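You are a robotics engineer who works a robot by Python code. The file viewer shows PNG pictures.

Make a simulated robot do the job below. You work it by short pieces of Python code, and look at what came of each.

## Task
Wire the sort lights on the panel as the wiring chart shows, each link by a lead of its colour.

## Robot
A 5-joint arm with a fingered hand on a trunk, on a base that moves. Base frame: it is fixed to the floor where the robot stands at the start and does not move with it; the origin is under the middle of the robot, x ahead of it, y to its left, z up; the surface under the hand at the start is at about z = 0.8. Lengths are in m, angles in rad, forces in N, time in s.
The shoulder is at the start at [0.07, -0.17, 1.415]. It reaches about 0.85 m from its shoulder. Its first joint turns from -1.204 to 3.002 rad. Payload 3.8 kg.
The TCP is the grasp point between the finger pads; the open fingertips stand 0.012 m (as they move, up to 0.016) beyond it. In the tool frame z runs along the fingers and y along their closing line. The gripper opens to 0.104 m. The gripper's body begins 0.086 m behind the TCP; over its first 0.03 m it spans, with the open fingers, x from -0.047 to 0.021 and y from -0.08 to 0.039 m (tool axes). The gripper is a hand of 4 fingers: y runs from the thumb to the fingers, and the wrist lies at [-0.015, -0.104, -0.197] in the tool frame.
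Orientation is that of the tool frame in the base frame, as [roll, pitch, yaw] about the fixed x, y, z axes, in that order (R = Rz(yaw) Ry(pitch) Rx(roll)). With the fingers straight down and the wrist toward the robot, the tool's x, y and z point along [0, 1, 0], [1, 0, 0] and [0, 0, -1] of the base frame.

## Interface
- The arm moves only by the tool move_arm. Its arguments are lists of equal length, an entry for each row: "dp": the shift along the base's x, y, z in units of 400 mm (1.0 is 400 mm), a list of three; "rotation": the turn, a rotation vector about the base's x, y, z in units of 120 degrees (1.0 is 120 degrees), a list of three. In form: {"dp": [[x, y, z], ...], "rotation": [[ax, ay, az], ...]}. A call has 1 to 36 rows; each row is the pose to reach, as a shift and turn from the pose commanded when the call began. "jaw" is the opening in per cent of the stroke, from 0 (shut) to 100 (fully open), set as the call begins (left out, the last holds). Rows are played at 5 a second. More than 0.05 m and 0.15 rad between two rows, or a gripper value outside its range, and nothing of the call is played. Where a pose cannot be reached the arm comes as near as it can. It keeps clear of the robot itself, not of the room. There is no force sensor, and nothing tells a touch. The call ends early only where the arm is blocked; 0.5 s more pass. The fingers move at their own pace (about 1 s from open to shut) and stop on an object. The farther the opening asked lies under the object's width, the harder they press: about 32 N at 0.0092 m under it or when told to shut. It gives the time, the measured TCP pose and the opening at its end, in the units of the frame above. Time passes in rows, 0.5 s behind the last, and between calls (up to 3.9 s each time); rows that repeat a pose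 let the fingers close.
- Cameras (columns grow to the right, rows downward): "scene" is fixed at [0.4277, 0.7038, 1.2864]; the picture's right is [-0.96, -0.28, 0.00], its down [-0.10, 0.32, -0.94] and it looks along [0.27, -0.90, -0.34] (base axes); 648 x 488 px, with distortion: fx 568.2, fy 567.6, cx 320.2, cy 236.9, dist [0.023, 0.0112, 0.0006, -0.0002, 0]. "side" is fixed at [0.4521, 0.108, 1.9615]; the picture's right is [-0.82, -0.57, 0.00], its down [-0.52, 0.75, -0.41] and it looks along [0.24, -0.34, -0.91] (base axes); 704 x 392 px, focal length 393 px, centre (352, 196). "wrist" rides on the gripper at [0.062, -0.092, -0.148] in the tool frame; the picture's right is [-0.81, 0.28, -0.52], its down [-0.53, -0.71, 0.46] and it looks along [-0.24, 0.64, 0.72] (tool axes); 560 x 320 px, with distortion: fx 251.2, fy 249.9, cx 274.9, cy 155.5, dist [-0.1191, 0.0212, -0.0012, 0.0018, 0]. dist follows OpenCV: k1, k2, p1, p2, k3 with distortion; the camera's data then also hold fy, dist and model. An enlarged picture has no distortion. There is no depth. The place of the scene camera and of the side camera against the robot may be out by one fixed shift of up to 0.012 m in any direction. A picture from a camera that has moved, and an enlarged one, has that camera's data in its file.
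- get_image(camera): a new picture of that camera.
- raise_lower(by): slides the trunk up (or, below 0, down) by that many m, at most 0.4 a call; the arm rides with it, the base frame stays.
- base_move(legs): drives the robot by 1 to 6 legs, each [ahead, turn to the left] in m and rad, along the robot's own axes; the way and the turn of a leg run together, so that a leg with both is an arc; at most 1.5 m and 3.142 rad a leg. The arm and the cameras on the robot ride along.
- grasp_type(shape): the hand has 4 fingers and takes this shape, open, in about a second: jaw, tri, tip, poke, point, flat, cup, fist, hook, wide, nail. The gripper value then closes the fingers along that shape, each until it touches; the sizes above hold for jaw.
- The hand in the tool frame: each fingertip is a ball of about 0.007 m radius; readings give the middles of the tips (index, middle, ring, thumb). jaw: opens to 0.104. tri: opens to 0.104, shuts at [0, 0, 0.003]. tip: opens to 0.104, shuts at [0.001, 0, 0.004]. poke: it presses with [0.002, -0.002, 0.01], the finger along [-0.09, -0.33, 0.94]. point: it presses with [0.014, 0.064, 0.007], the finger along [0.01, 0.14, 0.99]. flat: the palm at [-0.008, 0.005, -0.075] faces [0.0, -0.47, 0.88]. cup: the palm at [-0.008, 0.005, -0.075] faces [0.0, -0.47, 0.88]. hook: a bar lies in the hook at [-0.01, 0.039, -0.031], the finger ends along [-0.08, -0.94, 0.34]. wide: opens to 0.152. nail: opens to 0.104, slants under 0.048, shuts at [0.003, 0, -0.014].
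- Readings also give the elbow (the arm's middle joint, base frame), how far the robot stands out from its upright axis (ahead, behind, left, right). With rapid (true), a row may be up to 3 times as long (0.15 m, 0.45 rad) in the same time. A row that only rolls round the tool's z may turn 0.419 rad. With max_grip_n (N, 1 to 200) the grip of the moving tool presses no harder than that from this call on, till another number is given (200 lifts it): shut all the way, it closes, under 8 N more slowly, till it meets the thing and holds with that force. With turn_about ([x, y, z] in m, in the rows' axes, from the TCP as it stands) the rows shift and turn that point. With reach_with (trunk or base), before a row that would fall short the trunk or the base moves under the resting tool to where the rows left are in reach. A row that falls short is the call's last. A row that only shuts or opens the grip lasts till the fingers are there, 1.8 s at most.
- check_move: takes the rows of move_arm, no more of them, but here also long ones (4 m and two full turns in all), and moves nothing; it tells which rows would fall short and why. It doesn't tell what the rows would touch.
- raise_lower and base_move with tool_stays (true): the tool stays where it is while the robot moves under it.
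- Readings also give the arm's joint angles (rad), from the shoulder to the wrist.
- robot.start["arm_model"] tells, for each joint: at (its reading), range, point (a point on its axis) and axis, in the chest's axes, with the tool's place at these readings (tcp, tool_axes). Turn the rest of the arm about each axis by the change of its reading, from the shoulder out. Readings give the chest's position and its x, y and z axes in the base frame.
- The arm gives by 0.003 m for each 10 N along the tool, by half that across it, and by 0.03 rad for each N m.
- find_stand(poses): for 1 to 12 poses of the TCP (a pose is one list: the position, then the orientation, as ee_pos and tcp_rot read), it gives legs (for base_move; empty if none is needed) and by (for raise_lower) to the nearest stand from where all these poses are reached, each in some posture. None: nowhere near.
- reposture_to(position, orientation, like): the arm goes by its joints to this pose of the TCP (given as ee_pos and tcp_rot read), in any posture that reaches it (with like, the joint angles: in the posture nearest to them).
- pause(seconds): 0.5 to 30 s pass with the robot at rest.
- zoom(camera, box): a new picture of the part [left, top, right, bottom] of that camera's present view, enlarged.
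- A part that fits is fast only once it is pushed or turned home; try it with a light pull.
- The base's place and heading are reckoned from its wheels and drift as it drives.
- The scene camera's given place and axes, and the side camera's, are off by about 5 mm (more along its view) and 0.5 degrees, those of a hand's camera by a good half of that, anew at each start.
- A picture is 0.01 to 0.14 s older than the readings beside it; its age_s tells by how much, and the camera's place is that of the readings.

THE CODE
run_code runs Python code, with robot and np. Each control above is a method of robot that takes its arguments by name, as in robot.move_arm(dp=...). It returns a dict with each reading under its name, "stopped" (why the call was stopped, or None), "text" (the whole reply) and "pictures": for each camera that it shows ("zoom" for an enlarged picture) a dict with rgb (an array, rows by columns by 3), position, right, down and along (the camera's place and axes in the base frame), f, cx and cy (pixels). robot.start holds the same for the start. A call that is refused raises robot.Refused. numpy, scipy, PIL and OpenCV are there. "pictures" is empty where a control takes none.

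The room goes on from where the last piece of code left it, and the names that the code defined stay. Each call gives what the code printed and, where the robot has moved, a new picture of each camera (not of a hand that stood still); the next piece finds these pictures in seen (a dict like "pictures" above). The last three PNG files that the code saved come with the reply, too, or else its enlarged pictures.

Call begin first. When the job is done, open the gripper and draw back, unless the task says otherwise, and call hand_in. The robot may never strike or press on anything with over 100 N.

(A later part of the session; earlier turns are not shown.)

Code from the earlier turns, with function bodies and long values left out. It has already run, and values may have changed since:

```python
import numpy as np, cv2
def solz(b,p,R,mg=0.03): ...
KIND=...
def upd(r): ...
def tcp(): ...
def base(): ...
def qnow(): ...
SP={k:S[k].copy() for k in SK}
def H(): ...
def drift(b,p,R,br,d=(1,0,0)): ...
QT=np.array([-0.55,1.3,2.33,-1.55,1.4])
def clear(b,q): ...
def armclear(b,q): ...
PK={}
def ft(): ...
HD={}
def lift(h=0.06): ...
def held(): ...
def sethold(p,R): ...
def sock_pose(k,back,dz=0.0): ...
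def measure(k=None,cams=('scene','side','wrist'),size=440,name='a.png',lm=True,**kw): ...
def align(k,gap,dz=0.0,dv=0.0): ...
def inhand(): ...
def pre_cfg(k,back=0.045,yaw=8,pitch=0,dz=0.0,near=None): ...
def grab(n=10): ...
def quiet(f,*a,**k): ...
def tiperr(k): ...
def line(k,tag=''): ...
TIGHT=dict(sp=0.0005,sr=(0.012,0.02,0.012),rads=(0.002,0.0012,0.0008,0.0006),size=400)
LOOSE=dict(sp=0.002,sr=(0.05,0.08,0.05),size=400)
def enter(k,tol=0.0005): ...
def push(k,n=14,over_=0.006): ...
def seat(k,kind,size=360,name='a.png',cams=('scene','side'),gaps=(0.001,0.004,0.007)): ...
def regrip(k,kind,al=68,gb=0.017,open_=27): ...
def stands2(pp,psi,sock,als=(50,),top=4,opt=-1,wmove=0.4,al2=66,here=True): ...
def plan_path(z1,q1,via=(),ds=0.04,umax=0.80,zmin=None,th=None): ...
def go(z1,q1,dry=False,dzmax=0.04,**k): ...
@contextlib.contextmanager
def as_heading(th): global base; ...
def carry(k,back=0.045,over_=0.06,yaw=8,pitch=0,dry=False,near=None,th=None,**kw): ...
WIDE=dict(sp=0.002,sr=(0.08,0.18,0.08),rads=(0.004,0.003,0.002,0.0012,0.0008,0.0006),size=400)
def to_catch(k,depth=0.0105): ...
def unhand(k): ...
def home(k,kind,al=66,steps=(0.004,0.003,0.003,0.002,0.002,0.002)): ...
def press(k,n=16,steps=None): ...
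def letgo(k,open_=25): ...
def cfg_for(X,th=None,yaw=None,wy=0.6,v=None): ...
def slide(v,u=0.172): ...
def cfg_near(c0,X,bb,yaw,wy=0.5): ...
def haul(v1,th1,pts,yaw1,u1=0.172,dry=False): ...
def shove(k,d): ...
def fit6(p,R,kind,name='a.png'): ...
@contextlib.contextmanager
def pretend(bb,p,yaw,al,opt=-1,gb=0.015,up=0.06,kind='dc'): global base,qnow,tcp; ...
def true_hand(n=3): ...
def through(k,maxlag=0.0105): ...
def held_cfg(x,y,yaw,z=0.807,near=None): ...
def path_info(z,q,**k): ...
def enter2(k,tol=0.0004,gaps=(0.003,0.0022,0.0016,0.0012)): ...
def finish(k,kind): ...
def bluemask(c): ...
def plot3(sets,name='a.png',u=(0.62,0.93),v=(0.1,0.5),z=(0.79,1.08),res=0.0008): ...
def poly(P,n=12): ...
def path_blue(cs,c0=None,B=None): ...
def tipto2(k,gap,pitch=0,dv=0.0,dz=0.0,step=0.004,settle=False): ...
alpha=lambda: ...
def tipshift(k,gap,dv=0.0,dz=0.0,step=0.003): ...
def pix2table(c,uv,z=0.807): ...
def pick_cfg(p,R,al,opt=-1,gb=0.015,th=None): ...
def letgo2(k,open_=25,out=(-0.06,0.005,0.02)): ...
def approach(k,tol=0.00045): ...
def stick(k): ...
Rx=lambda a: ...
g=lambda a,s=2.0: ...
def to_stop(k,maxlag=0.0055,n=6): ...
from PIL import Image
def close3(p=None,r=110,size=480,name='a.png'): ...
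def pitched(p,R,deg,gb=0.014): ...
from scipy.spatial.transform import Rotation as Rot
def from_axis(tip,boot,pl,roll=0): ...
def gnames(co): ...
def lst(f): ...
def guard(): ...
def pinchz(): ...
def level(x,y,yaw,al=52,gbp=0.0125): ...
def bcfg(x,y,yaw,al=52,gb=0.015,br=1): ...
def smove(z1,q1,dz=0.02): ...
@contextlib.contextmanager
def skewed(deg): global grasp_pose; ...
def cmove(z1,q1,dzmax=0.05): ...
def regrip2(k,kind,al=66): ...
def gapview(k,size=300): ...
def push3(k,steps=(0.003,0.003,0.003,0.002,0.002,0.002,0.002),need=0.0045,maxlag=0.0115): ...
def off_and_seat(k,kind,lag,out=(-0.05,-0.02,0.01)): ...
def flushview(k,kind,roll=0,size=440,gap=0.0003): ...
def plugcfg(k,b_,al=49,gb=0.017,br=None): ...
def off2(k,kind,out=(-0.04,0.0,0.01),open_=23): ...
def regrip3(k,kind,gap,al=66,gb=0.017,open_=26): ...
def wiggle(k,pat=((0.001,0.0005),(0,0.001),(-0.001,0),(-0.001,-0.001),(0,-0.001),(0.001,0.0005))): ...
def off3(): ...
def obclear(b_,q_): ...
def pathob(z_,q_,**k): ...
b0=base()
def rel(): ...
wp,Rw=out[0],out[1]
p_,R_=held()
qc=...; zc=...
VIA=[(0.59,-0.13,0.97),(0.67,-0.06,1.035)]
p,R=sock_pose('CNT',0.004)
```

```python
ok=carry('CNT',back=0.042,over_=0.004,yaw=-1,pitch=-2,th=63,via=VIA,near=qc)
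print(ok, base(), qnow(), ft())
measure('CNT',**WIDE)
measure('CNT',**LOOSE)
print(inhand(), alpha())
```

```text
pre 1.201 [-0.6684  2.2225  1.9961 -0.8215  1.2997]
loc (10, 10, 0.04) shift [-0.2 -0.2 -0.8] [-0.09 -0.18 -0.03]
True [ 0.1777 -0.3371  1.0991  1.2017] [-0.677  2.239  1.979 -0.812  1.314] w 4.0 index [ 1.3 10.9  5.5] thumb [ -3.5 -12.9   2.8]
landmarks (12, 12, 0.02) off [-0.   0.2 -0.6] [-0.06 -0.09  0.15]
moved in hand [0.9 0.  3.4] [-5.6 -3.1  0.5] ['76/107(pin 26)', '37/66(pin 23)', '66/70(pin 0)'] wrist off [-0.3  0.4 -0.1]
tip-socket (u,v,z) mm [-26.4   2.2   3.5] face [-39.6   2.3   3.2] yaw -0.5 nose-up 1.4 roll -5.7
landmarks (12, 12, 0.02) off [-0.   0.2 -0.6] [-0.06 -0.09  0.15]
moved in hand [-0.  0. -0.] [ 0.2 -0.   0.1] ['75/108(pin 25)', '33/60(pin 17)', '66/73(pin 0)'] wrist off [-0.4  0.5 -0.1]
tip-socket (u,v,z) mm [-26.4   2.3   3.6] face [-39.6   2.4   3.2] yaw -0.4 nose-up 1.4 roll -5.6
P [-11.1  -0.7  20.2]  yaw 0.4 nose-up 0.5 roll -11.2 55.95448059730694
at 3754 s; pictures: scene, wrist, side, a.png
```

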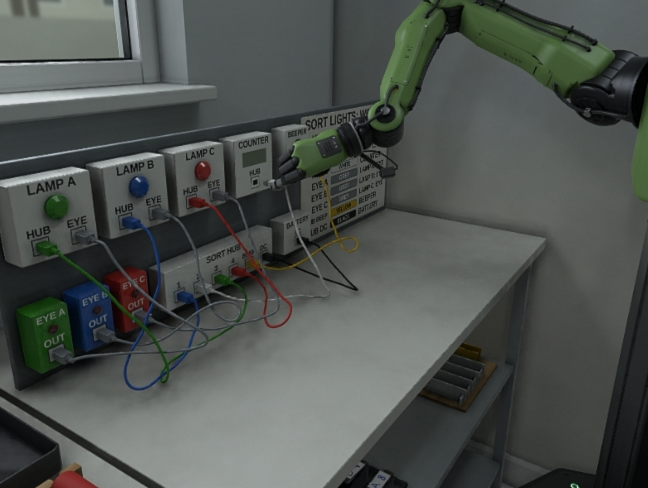

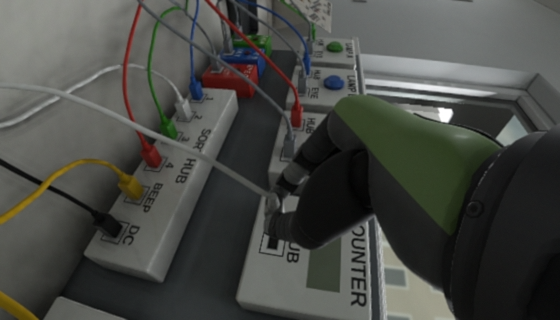

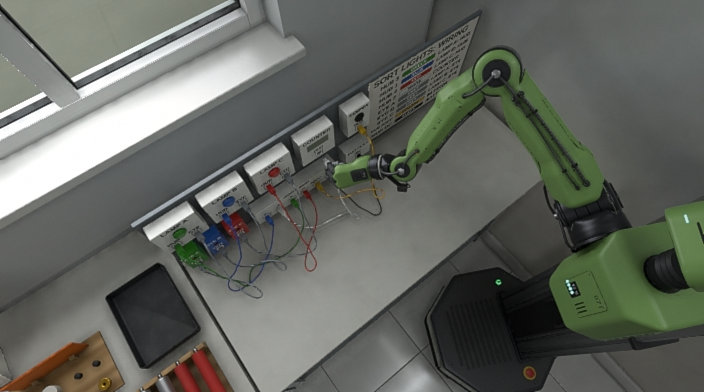

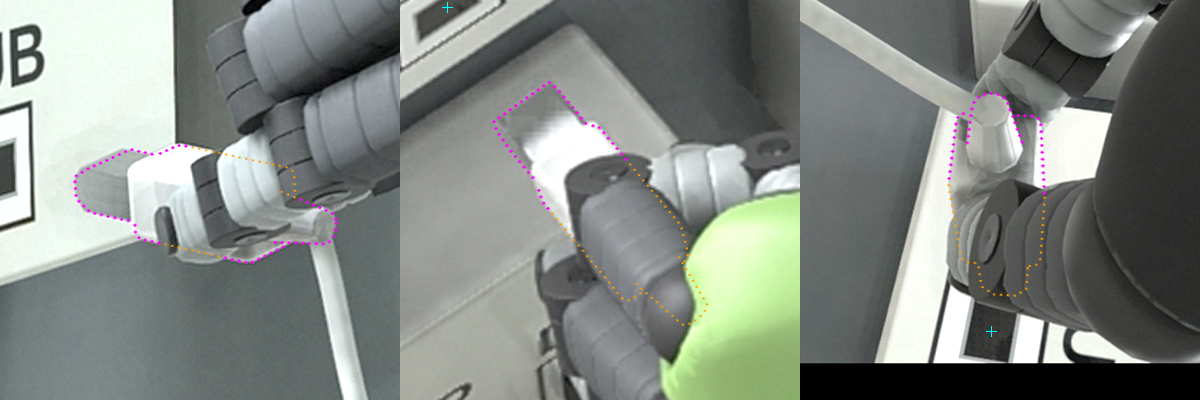

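```python
align('CNT',0.018)
quiet(measure,'CNT',**LOOSE); line('CNT','18')
ok=approach('CNT',0.0004)
print(ok, inhand(), alpha(), qnow())
_=measure('CNT',**TIGHT)
```

```text
18 tip [-19.6   0.7   0.1] face -32.8 yaw 1.0 nose-up -0.3 roll -0.8 | [-0.7 -0.2 -0.6] [-1.4  0.5  0.9] ['85/119(pin 25)', '53/63(pin 42)', '69/71(pin 0)']  LM
aligned tip [-12.8   0.2  -0.2] face -26.0 yaw -1.2 nose-up 0.1 roll 1.5 | [-0.1 -0.3 -0.6] [ 1.4  0.2 -1.5] ['100/119(pin 32)', '42/66(pin 42)', '70/73(pin 0)']  LM
8 tip [-6.2  0.8 -0.1] face -19.4 yaw -0.1 nose-up 0.4 roll 1.7 | [ 0.6  0.4 -0.1] [ 1.2 -0.  -0. ] ['73/121(pin 24)', '55/66(pin 38)', '72/74(pin 0)']  LM
near tip [-6.   0.1 -0.2] face -19.2 yaw 0.3 nose-up 0.4 roll 2.2 | [-0.2  0.1  0. ] [ 0.5 -0.   0.4] ['80/123(pin 22)', '56/65(pin 41)', '72/74(pin 0)']  LM
True P [-9.9 -1.  20.6]  yaw -0.0 nose-up -0.1 roll -9.5 56.2120406149991 [-0.501  2.089  1.948 -0.695  1.189]
landmarks (5, 5, 0.03) off [0.3 0.  0.6] [-0.17 -0.19 -0.03]
moved in hand [-0.1 -0.  -0. ] [0.1 0.  0.1] ['80/126(pin 20)', '52/61(pin 39)', '72/73(pin 0)'] wrist off [ 0.  -0.1 -0.3]
tip-socket (u,v,z) mm [-6.1  0.1 -0.2] face [-19.3   0.   -0.3] yaw 0.3 nose-up 0.4 roll 2.3
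at 3766 s; pictures: scene, wrist, side, a.png
```

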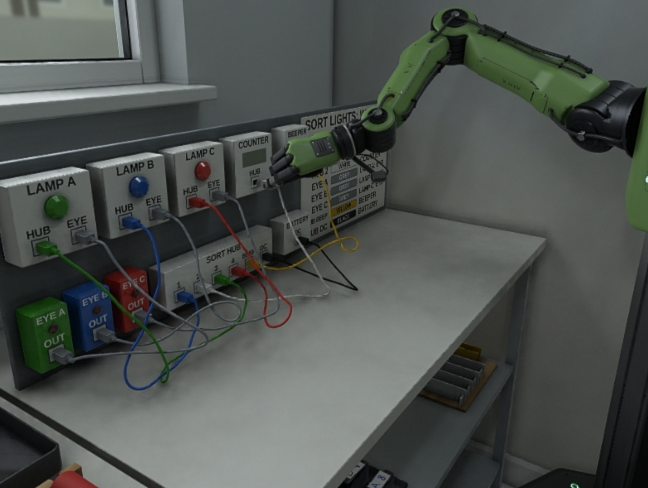

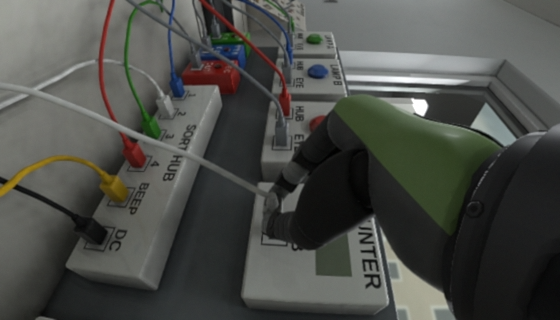

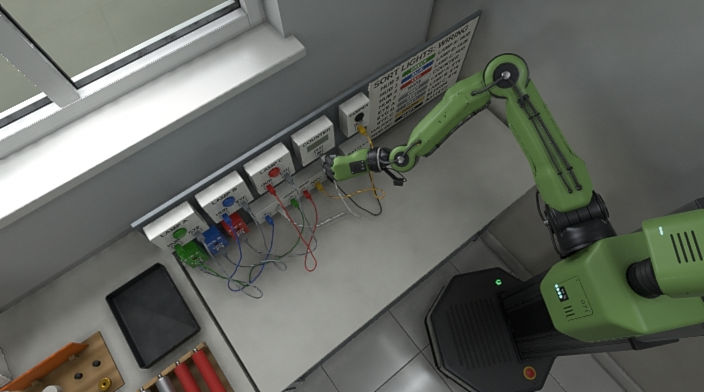

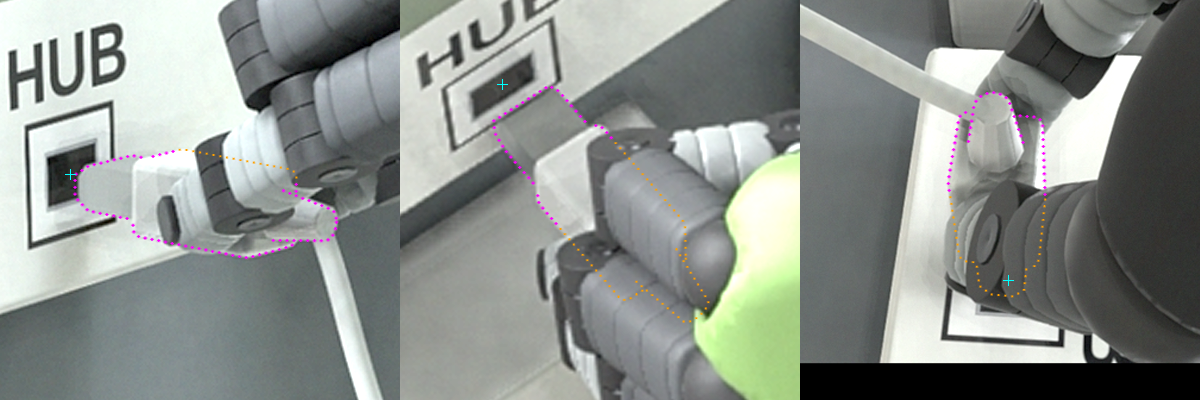

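```python
ok=approach('CNT',0.0004)
print(ok, inhand(), alpha(), qnow(), base())
_=measure('CNT',**TIGHT)
```

```text
aligned tip [-12.8  -0.6  -0.3] face -26.0 yaw -0.0 nose-up 1.5 roll 0.1 | [ 0.4 -0.4  1.3] [-0.7 -0.9 -0. ] ['80/108(pin 28)', '55/65(pin 40)', '69/70(pin 0)']  LM
8 tip [-7.6  1.2  0.9] face -20.8 yaw 0.8 nose-up 1.1 roll 0.3 | [0.1 0.2 0.1] [ 0.  -0.3  0.2] ['77/109(pin 22)', '32/64(pin 21)', '61/68(pin 0)']  LM
near tip [-5.3 -0.5 -1. ] face -18.5 yaw 0.6 nose-up 0.9 roll 0.5 | [-0.  -0.1 -0. ] [ 0.2  0.1 -0.2] ['80/107(pin 24)', '50/64(pin 38)', '66/69(pin 0)']  LM
near tip [-2.9  1.3  1.8] face -16.1 yaw 2.5 nose-up 1.4 roll -1.0 | [0.4 0.6 0.8] [-1.5 -0.5  2. ] ['62/110(pin 32)', '44/68(pin 27)', '59/65(pin 0)']  LM
jump
False P [-12.1  -0.3  20.1]  yaw 2.4 nose-up 1.0 roll -11.4 55.528963034472476 [-0.531  2.108  1.929 -0.677  1.206] [ 0.177  -0.338   1.0991  1.162 ]
landmarks (5, 5, 0.02) off [-0.7  0.9 -0.2] [-0.14 -0.16 -0.  ]
moved in hand [-0.1  0.4  0.1] [-1.2 -0.1  0.9] ['71/107(pin 27)', '45/69(pin 30)', '61/66(pin 0)'] wrist off [-0.  -0.1 -0. ]
tip-socket (u,v,z) mm [-3.   1.8  1.9] face [-16.2   1.    1.5] yaw 3.5 nose-up 1.5 roll -2.3
at 3771 s; pictures: scene, wrist, side, a.png
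```

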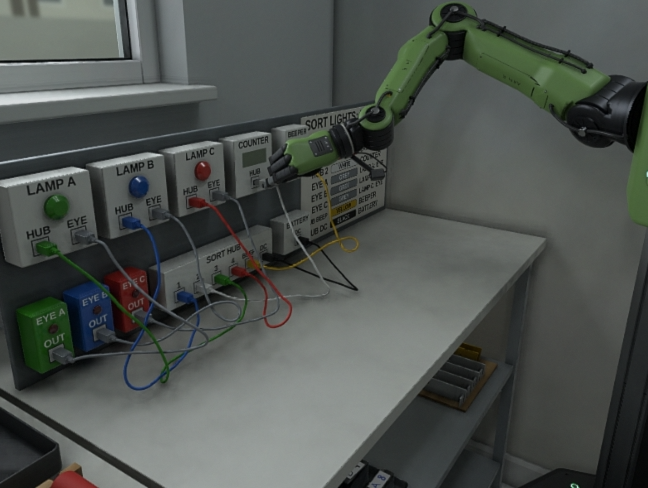

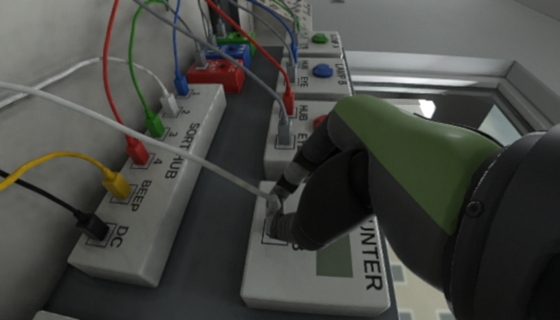

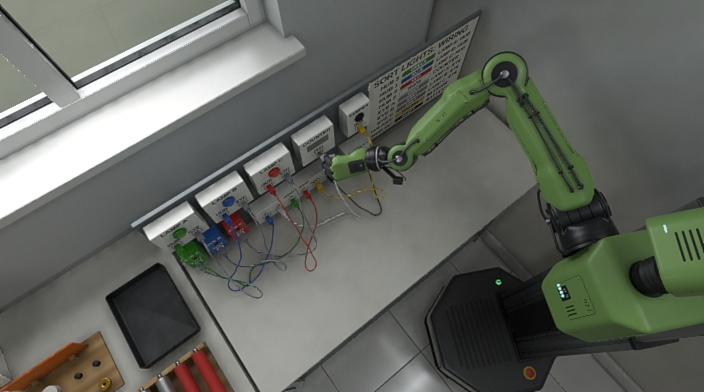

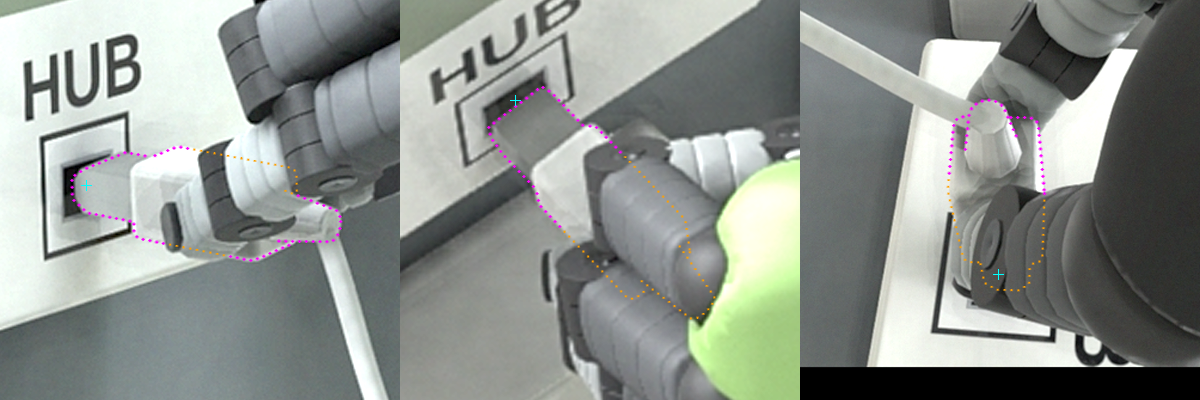

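```python
def sq():
    y_,p_,r_=Rot.from_matrix(held()[1]).as_euler('ZYX',degrees=True); return y_,-p_,r_
ent=False
for att in range(3):
    ok=approach('CNT',0.0004)
    y_,p_,r_=sq(); print('try',att,ok,round(y_,1),round(p_,1),round(r_,1),inhand())
    if ok and abs(r_)<1.9 and abs(y_)<2.2 and abs(p_)<2.5:
        ent=stick('CNT'); break
print(ent)
_=measure('CNT',axis=SP['CNT'],**TIGHT) if ent else measure('CNT',**TIGHT)
```

```text
aligned tip [-10.9  -0.1  -0.6] face -24.1 yaw 0.3 nose-up 0.3 roll -0.2 | [ 0.6 -0.  -0.1] [-0.8  0.1 -0.2] ['64/101(pin 31)', '54/66(pin 36)', '64/67(pin 0)']  LM
8 tip [-9.  -0.1 -0.3] face -22.2 yaw 0.0 nose-up -0.1 roll -0.0 | [-0.   0.1 -0.2] [-0.3  0.1  0.1] ['91/112(pin 27)', '50/67(pin 39)', '62/65(pin 0)']  
near tip [-3.8  0.2 -0.1] face -17.0 yaw -0.9 nose-up -0.3 roll -0.1 | [ 0.4 -0.  -0.1] [ 0.1  0.1 -0.8] ['50/96(pin 22)', '48/66(pin 35)', '54/67(pin 0)']  LM
try 0 True -0.9 -0.3 -0.1 P [-12.2   0.1  21.1]  yaw 2.4 nose-up 0.8 roll -13.6
entered tip [2.1 0.4 0. ] face -11.1 yaw -0.6 nose-up -0.9 roll 2.7 | [-1.5 -0.3 -0.3] [2.9 0.4 0.4] ['73/88(pin 10)', '26/37(pin 15)', '55/62(pin 0)']  LM
w 4.7 index [0.6 9.7 4.7] thumb [ -3.4 -14.5   2.7]
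True
landmarks (4, 4, 0.03) off [-0.4  0.4 -0.3] [-0.18 -0.04 -0.05]
moved in hand [ 0. -0. -0.] [0.2 0.  0. ] ['71/88(pin 10)', '28/34(pin 16)', '59/63(pin 0)'] wrist off [ 0.  -0.1 -0.1]
tip-socket (u,v,z) mm [ 2.2  0.3 -0.1] face [-11.    0.5   0.1] yaw -0.6 nose-up -0.9 roll 2.8
at 3775 s; pictures: scene, wrist, side, a.png
```

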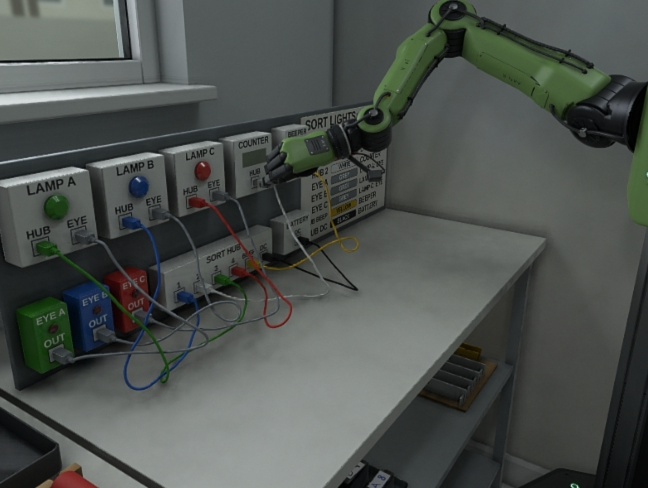

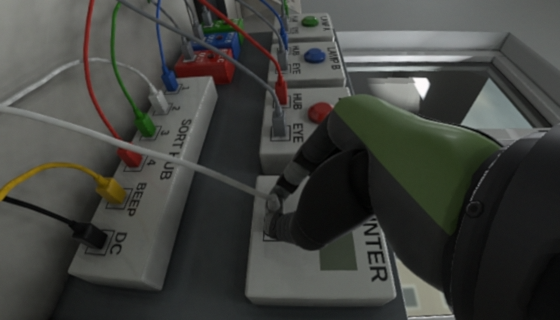

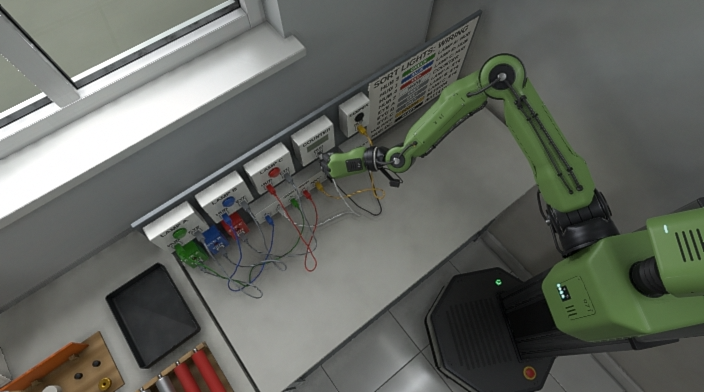

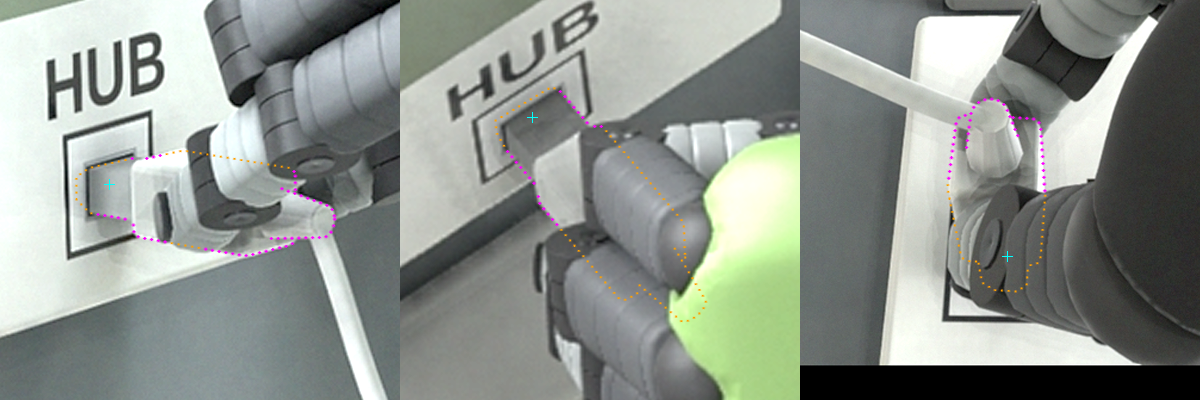

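```python
d=to_stop('CNT',0.005)
print(d, HD['cmd'], alpha())
_=measure('CNT',axis=SP['CNT'],**TIGHT)
```

```text
cmd 6.5 tip [ 2.8  0.3 -0.1] face -10.4 yaw -0.3 nose-up -0.9 roll 3.2 | [-0.1  0.2 -0. ] [ 0.4 -0.1  0.2] ['70/85(pin 8)', '27/32(pin 14)', '62/67(pin 0)']  LM
    w 4.7 index [0.6 9.7 4.7] thumb [ -3.4 -14.5   2.7]
cmd 8.5 tip [ 4.1  0.3 -0.2] face -9.1 yaw 0.1 nose-up -1.1 roll 3.6 | [-0.7 -0.  -0.1] [0.6 0.1 0.3] ['50/73(pin 1)', '16/23(pin 9)', '65/70(pin 0)']  
    w 4.8 index [0.6 9.7 4.7] thumb [ -3.4 -14.5   2.7]
cmd 10.5 tip [6.3 0.3 0. ] face -6.9 yaw 0.4 nose-up -1.6 roll 2.7 | [ 0.6  0.4 -0.2] [-1.   0.6  0.3] ['65/84(pin 5)', '17/22(pin 6)', '61/68(pin 0)']  LM
    w 4.8 index [0.6 9.7 4.7] thumb [ -3.4 -14.5   2.7]
cmd 12.5 tip [ 6.7  0.2 -0. ] face -6.5 yaw -0.4 nose-up -1.0 roll 3.3 | [-0.3 -0.2 -0. ] [ 0.7 -0.7 -0.9] ['64/82(pin 3)', '16/23(pin 7)', '64/71(pin 0)']  LM
    w 4.8 index [0.6 9.7 4.7] thumb [ -3.1 -13.4   3.3]
0.006675614846416544 0.0125 54.02677852136403
landmarks (7, 7, 0.02) off [-0.2  0.5  0.2] [-0.15 -0.18  0.04]
moved in hand [-0. -0.  0.] [-0. -0. -0.] ['61/83(pin 3)', '15/20(pin 6)', '63/71(pin 0)'] wrist off [ 0.1 -0.1 -0. ]
tip-socket (u,v,z) mm [ 6.7  0.2 -0.1] face [-6.5  0.3  0.2] yaw -0.4 nose-up -1.0 roll 3.3
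at 3778 s; pictures: scene, wrist, side, a.png
```

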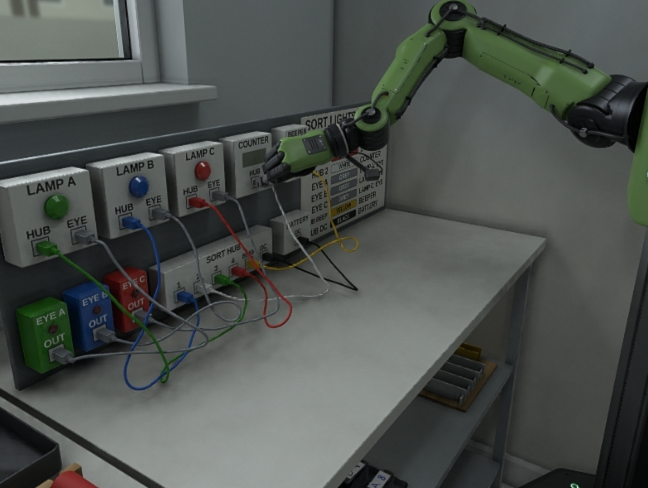

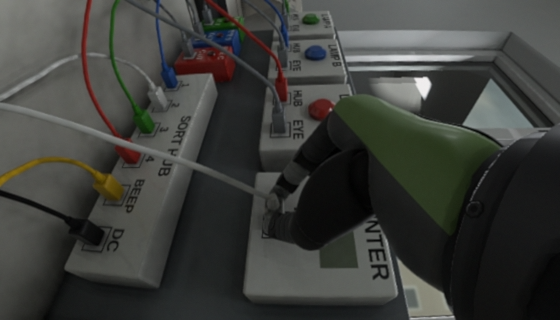

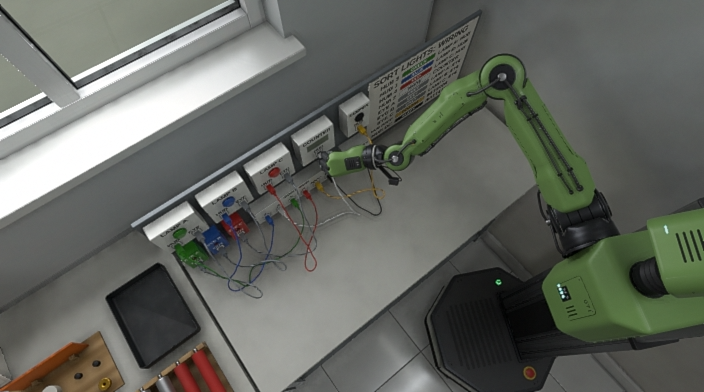

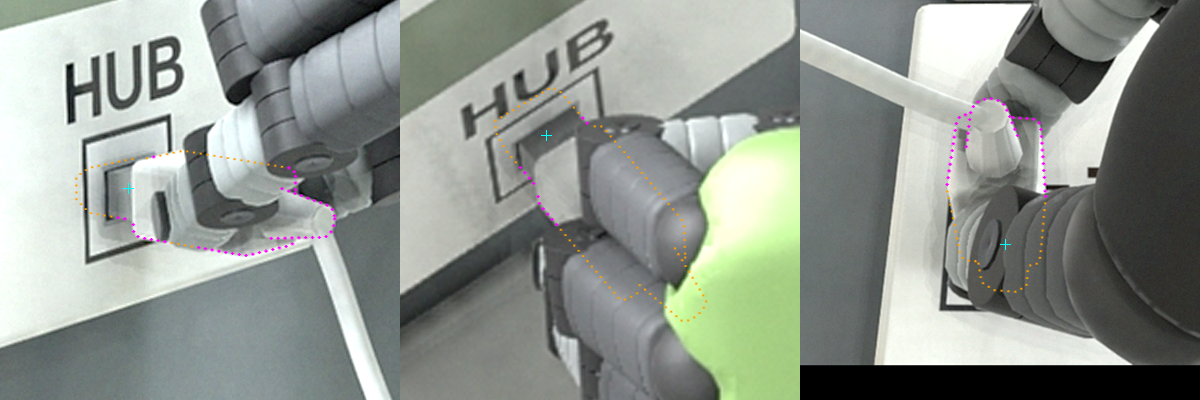

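```python
lst(through)
r_=through('CNT',0.011)
print(r_, HD['cmd'])
_=measure('CNT',axis=SP['CNT'],**TIGHT)
```

```text
2: DIM HD 'kind' binary_subscr binary_subscr 'pl' binary_subscr =>pl 10 =>n 
3: range + NULL 12 call get_iter to L11 =>i 
4: HD 'cmd' binary_subscr tiperr + NULL k call 0 binary_subscr - =>lag 
5: lag 0.0035 bool(<) to L2 10 to L4 lag 0.0065 bool(<) to L3 14 to L4 16 =>n2 
6: n2, n bool(>) to L5 n2 =>n jaw + NULL 0 3 n ('max_grip_n',) call_kw pop_top 
7: shove + NULL k, lag 0.004 bool(<) to L6 0.002 to L7 0.0015 call pop_top np array + NULL|self ST 'fingertips' binary_subscr call =>T tiperr + NULL k call =>e 
8: e 0 binary_subscr pl 0.002 - bool(>) to L8 pop_top True 
9: max + NULL abs + NULL T (0, 0) binary_subscr call abs + NULL T (3, 0) binary_subscr call call 0.006 bool(>) to L9 print + NULL 'fingers give' call pop_top pop_top False 
10: HD 'cmd' binary_subscr e 0 binary_subscr - maxlag bool(>) to L10 to L1 print + NULL 'lag' call pop_top pop_top False 
3: end_for pop_top 
11: False
cmd 14.0 tip [ 7.3  0.2 -0. ] face -5.9 yaw -0.2 nose-up -0.0 roll 3.6 | [-0.2 -0.   0.4] [ 0.3 -1.   0.1] ['52/76(pin 0)', '16/20(pin 5)', '62/71(pin 0)']  LM
    w 5.4 index [0.6 9.7 4.7] thumb [ -3.1 -13.4   3.3]
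cmd 15.5 tip [ 7.4  0.2 -0. ] face -5.8 yaw 0.9 nose-up -0.1 roll 3.6 | [-0.2  0.   0. ] [0.1 0.1 1. ] ['59/82(pin 3)', '13/17(pin 5)', '60/69(pin 0)']  LM
    w 5.1 index [0.9 8.9 3.9] thumb [ -3.1 -13.4   3.3]
cmd 17.0 tip [8.  0.1 0.1] face -5.2 yaw 0.0 nose-up 0.0 roll 3.8 | [-0.2 -0.5  0. ] [ 0.3 -0.2 -0.6] ['61/76(pin 1)', '10/14(pin 4)', '60/69(pin 0)']  LM
    w 5.2 index [0.9 8.9 3.9] thumb [ -3.1 -13.4   3.3]
cmd 18.5 tip [8.4 0.4 0.1] face -4.8 yaw 0.4 nose-up 0.2 roll 3.6 | [-0.3  0.2 -0. ] [-0.3 -0.2  0.3] ['57/77(pin 0)', '7/10(pin 1)', '62/70(pin 0)']  LM
    w 5.6 index [0.9 8.9 3.9] thumb [ -3.1 -13.4   3.3]
cmd 20.0 tip [8.9 0.3 0.2] face -4.3 yaw -0.0 nose-up -0.0 roll 3.4 | [-0.2 -0.4 -0.2] [-0.1  0.2 -0.5] ['65/77(pin 0)', '6/10(pin 1)', '62/73(pin 0)']  LM
    w 5.7 index [0.9 8.9 3.9] thumb [ -3.1 -13.4   3.3]
lag
False 0.020000000000000004
landmarks (11, 11, 0.02) off [-0.1 -0.3  1. ] [-0.12 -0.07  0.14]
moved in hand [-0.1  0.1 -0. ] [0.  0.1 0.2] ['61/76(pin 0)', '7/9(pin 1)', '65/71(pin 0)'] wrist off [ 0.1 -0.1  0.1]
tip-socket (u,v,z) mm [8.8 0.4 0.2] face [-4.4  0.4  0.2] yaw 0.1 nose-up -0.1 roll 3.5
at 3782 s; pictures: scene, wrist, side, a.png
```

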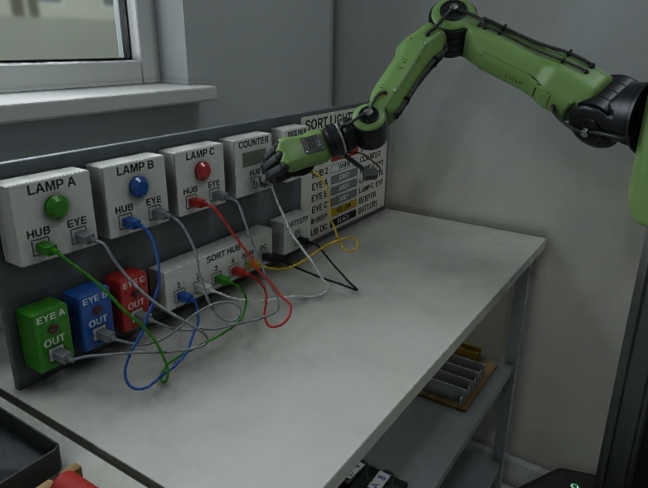

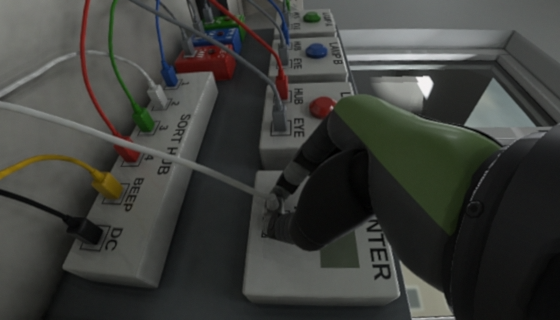

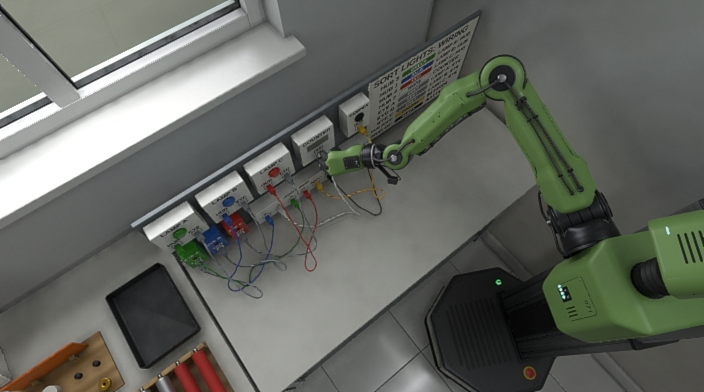

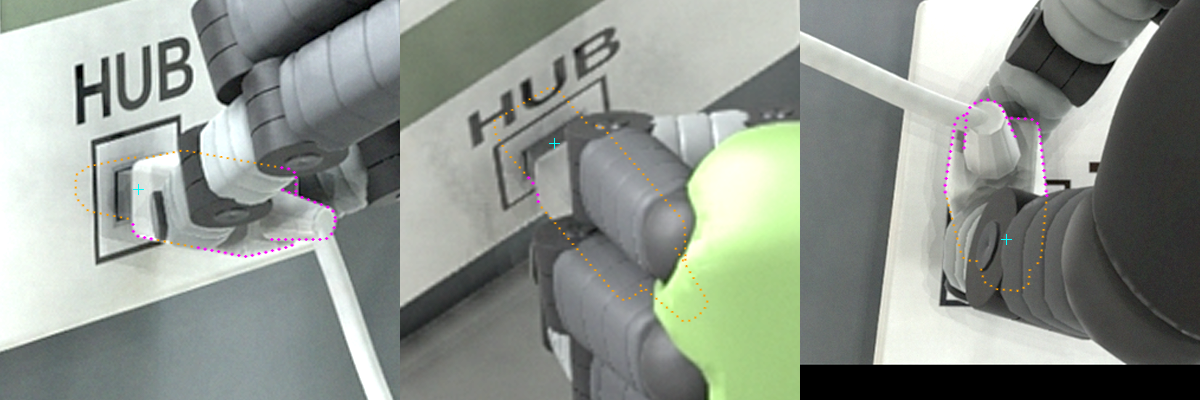

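```python
for i in range(2):
    shove('CNT',0.0015)
    if tiperr('CNT')[0]>0.0112: break
print(inhand())
_=measure('CNT',axis=SP['CNT'],**TIGHT)
```

```text
cmd 21.5 tip [12.7  0.3  0.1] face -0.5 yaw 1.7 nose-up -0.4 roll 2.7 | [0.7 0.4 0.3] [-0.8  0.3  1.7] ['57/72(pin 0)', '7/7(pin 0)', '65/67(pin 0)']  LM
    w 5.4 index [0.9 8.9 3.9] thumb [ -4.2 -14.    3.5]
P [-10.6  -0.2  19.1]  yaw 5.1 nose-up 0.6 roll -10.3
landmarks (9, 9, 0.02) off [-0.3 -0.3  0.8] [-0.13 -0.11  0.13]
moved in hand [-0.  0. -0.] [-0.1  0.   0.1] ['61/73(pin 0)', '6/6(pin 0)', '63/65(pin 0)'] wrist off [ 0.1 -0.1  0.2]
tip-socket (u,v,z) mm [12.7  0.4  0.1] face [-0.5  0.   0.2] yaw 1.7 nose-up -0.4 roll 2.6
at 3782 s; pictures: scene, wrist, side, a.png
```

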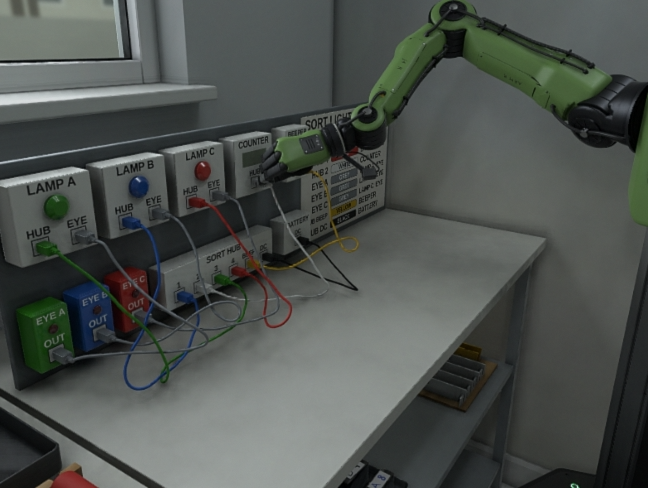

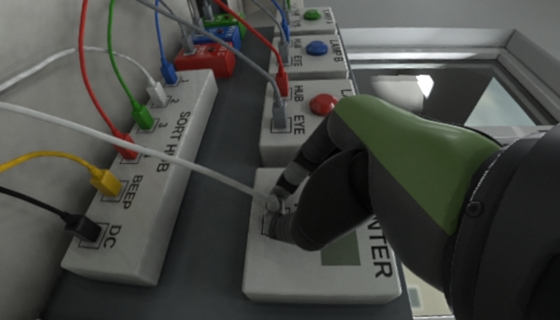

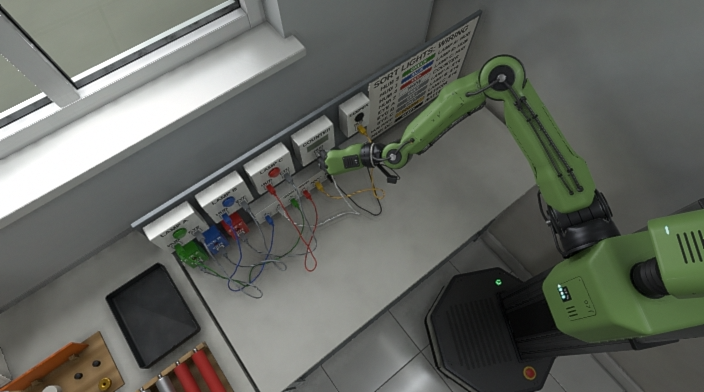

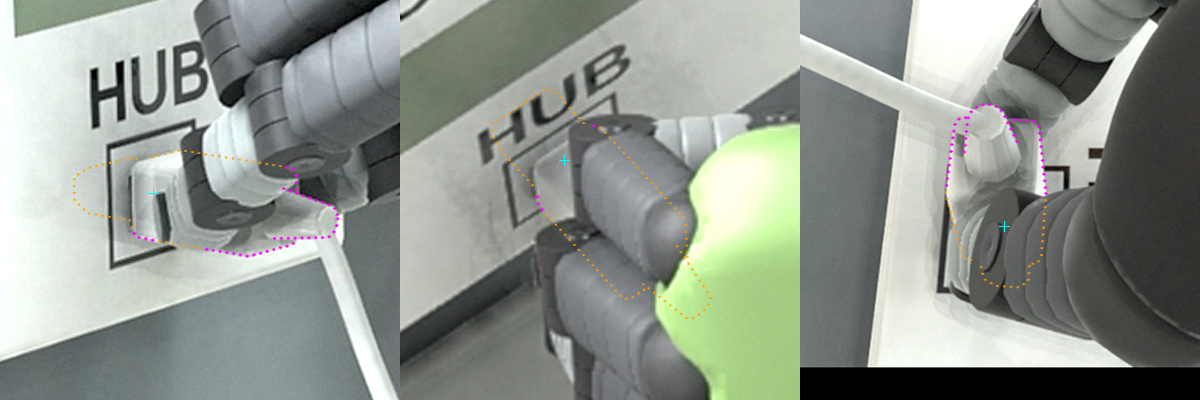

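```python
shove('CNT',0.0012)
HD['cmd']-=0.002
off2('CNT','usb')
print(tcp()[0], ft())
_=seat('CNT','usb',cams=('scene','side'),name='a.png')
```

```text
cmd 22.7 tip [12.7  0.4  0.1] face -0.5 yaw 1.6 nose-up -0.2 roll 2.0 | [-0.2  0.1  0.1] [-0.5 -0.3 -0.1] ['58/75(pin 0)', '6/6(pin 0)', '63/66(pin 0)']  LM
    w 5.4 index [0.9 8.9 3.9] thumb [ -4.2 -14.    3.5]
[ 0.8262 -0.0331  1.0732] w 25.2 index [-0.2 20.6  4.2] thumb [  0.2 -20.3   3. ]
CNT face [-0.6  0.2  0.1] yaw 1.5 nose-up 0.1 roll 1.1 ['107/118(pin 0)', '73/122(pin 1)']
at 3789 s; pictures: scene, wrist, side, a.png
```

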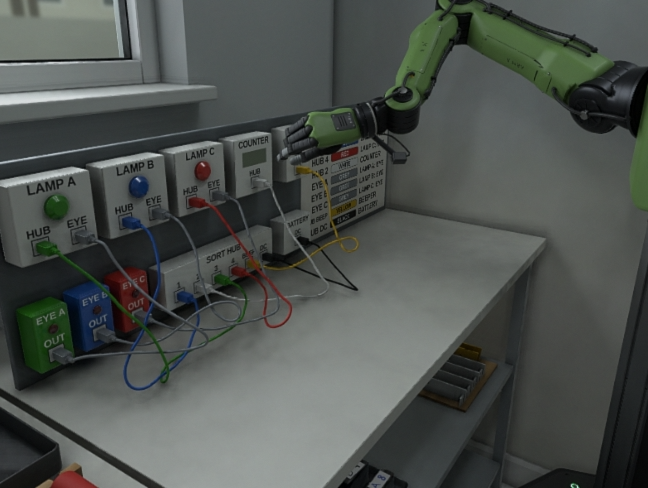

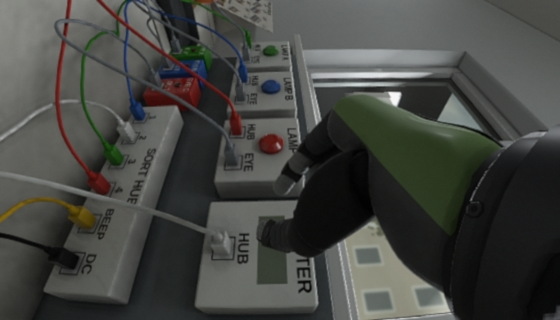

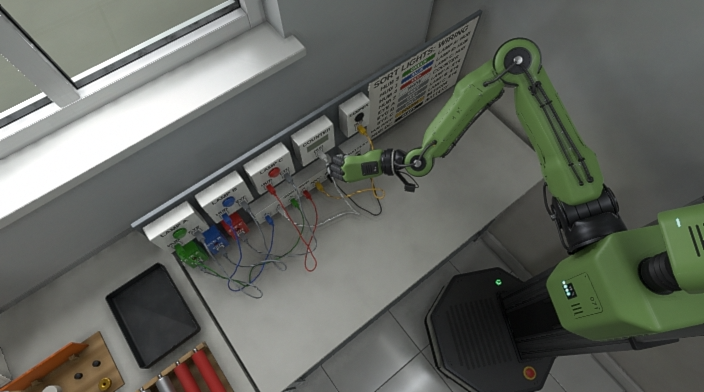

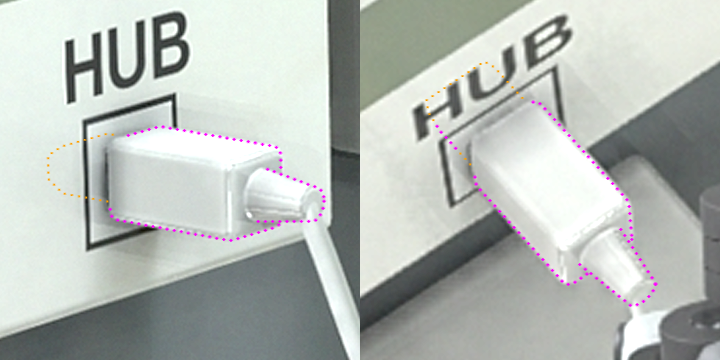

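```python
print(QT, base())
pathob(1.42,QT,via=[(0.76,-0.06,1.11)])
print(armclear(np.r_[base()[:3],1.42],QT))
```

```text
[-0.55  1.3   2.33 -1.55  1.4 ] [ 0.1771 -0.3374  1.0991  1.1861]
clear 0.067 ob [0.14 0.15 0.15 0.13 0.12 0.12 0.12 0.12]
[[ 0.8   0.78  0.76  0.76  0.76  0.76  0.76  0.76]
 [-0.04 -0.05 -0.07 -0.1  -0.13 -0.16 -0.19 -0.23]
 [ 1.09  1.1   1.11  1.11  1.11  1.1   1.1   1.1 ]]
lean [53, 49, 44, 40, 36, 32, 29, 27]
z [1.22 1.25 1.28 1.31 1.34 1.37 1.4  1.42]
margin [0.31 0.23 0.17 0.14 0.13 0.14 0.15 0.18]
[0.121 0.1   0.112 0.29 ]
at 3789 s; pictures: none, as the robot has not moved
```

```python
assert go(1.42,QT,via=[(0.76,-0.06,1.11)])
print(tcp()[0], base())
ims=[]
for k in SP:
    _=seat(k,KIND[k],cams=('scene','side'),name='t.png')
    im=Image.open('t.png').convert('RGB').resize((480,240),Image.LANCZOS)
    a=np.ascontiguousarray(np.array(im)); cv2.putText(a,k,(4,16),0,0.55,(255,0,0),2); ims.append(a)
rows=[np.hstack(ims[i:i+3]) for i in range(0,18,3)]
Image.fromarray(np.vstack(rows[:3])).save('a.png'); Image.fromarray(np.vstack(rows[3:])).save('b.png')
```

```text
[ 0.7545 -0.2234  1.0957] [ 0.1771 -0.3369  1.0991  1.4176]
LA_hub face [-0.4 -0.   0. ] yaw 0.1 nose-up -0.1 roll -4.2 ['101/114(pin 4)', '83/131(pin 2)']
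LA_eye face [-1.   0.1 -0.1] yaw 0.2 nose-up 0.8 roll -10.4 ['81/106(pin 0)', '107/125(pin 0)']
LB_hub face [-0.9  0.4 -0.1] yaw -1.9 nose-up 0.7 roll -1.3 ['106/108(pin 5)', '70/132(pin 0)']
LB_eye face [-0.8  0.2  0.1] yaw -0.6 nose-up -0.1 roll 2.6 ['73/110(pin 0)', '88/126(pin 0)']
LC_hub face [-0.3 -0.   0.1] yaw -0.0 nose-up -0.0 roll 0.7 ['109/114(pin 0)', '94/129(pin 1)']
LC_eye face [-0.7  0.1 -0.1] yaw -0.9 nose-up 1.0 roll 2.2 ['95/110(pin 0)', '77/115(pin 0)']
CNT face [-0.6  0.2  0.1] yaw 1.8 nose-up 0.1 roll 0.9 ['107/112(pin 0)', '73/122(pin 1)']
BEEPER face [-0.2  0.  -0.1] yaw 0.2 nose-up 0.3 roll 3.0 ['106/124(pin 0)', '111/124(pin 0)']
EA face [-0.4  0.1  0. ] yaw -0.1 nose-up 0.3 roll -3.1 ['88/108(pin 0)', '84/110(pin 0)']
EB face [-1.2  0.4  0.4] yaw 1.0 nose-up 1.0 roll 4.0 ['102/108(pin 0)', '79/121(pin 0)']
EC face [-1.   0.3  0.4] yaw 0.5 nose-up 0.6 roll 0.4 ['78/88(pin 0)', '75/124(pin 0)']
H1 face [-0.4 -0.5 -0.1] yaw -0.5 nose-up 0.1 roll 0.1 ['101/114(pin 2)', '110/133(pin 4)']
H2 face [-1.6  0.1  0.3] yaw -0.8 nose-up -0.0 roll -1.5 ['86/100(pin 2)', '72/108(pin 0)']
H3 face [-0.4 -0.6 -0.3] yaw -0.9 nose-up 0.7 roll -4.2 ['102/120(pin 4)', '94/132(pin 0)']
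H4 face [-0.4 -0.1  0.2] yaw 0.4 nose-up 0.4 roll 1.4 ['101/114(pin 0)', '110/129(pin 1)']
HBEEP face [-0.3  0.1  0.1] yaw 0.7 nose-up -0.2 roll 2.1 ['63/83(pin 0)', '110/126(pin 0)']
HDC face [-0.4  0.2  0. ] yaw 0.3 nose-up -0.3 roll 2.5 ['88/118(pin 0)', '80/120(pin 0)']
BAT face [-0.2  0.2 -0. ] yaw -0.0 nose-up 0.1 roll -10.3 ['101/113(pin 0)', '107/121(pin 0)']
at 3806 s; pictures: scene, wrist, side, t.png, a.png, b.png
```

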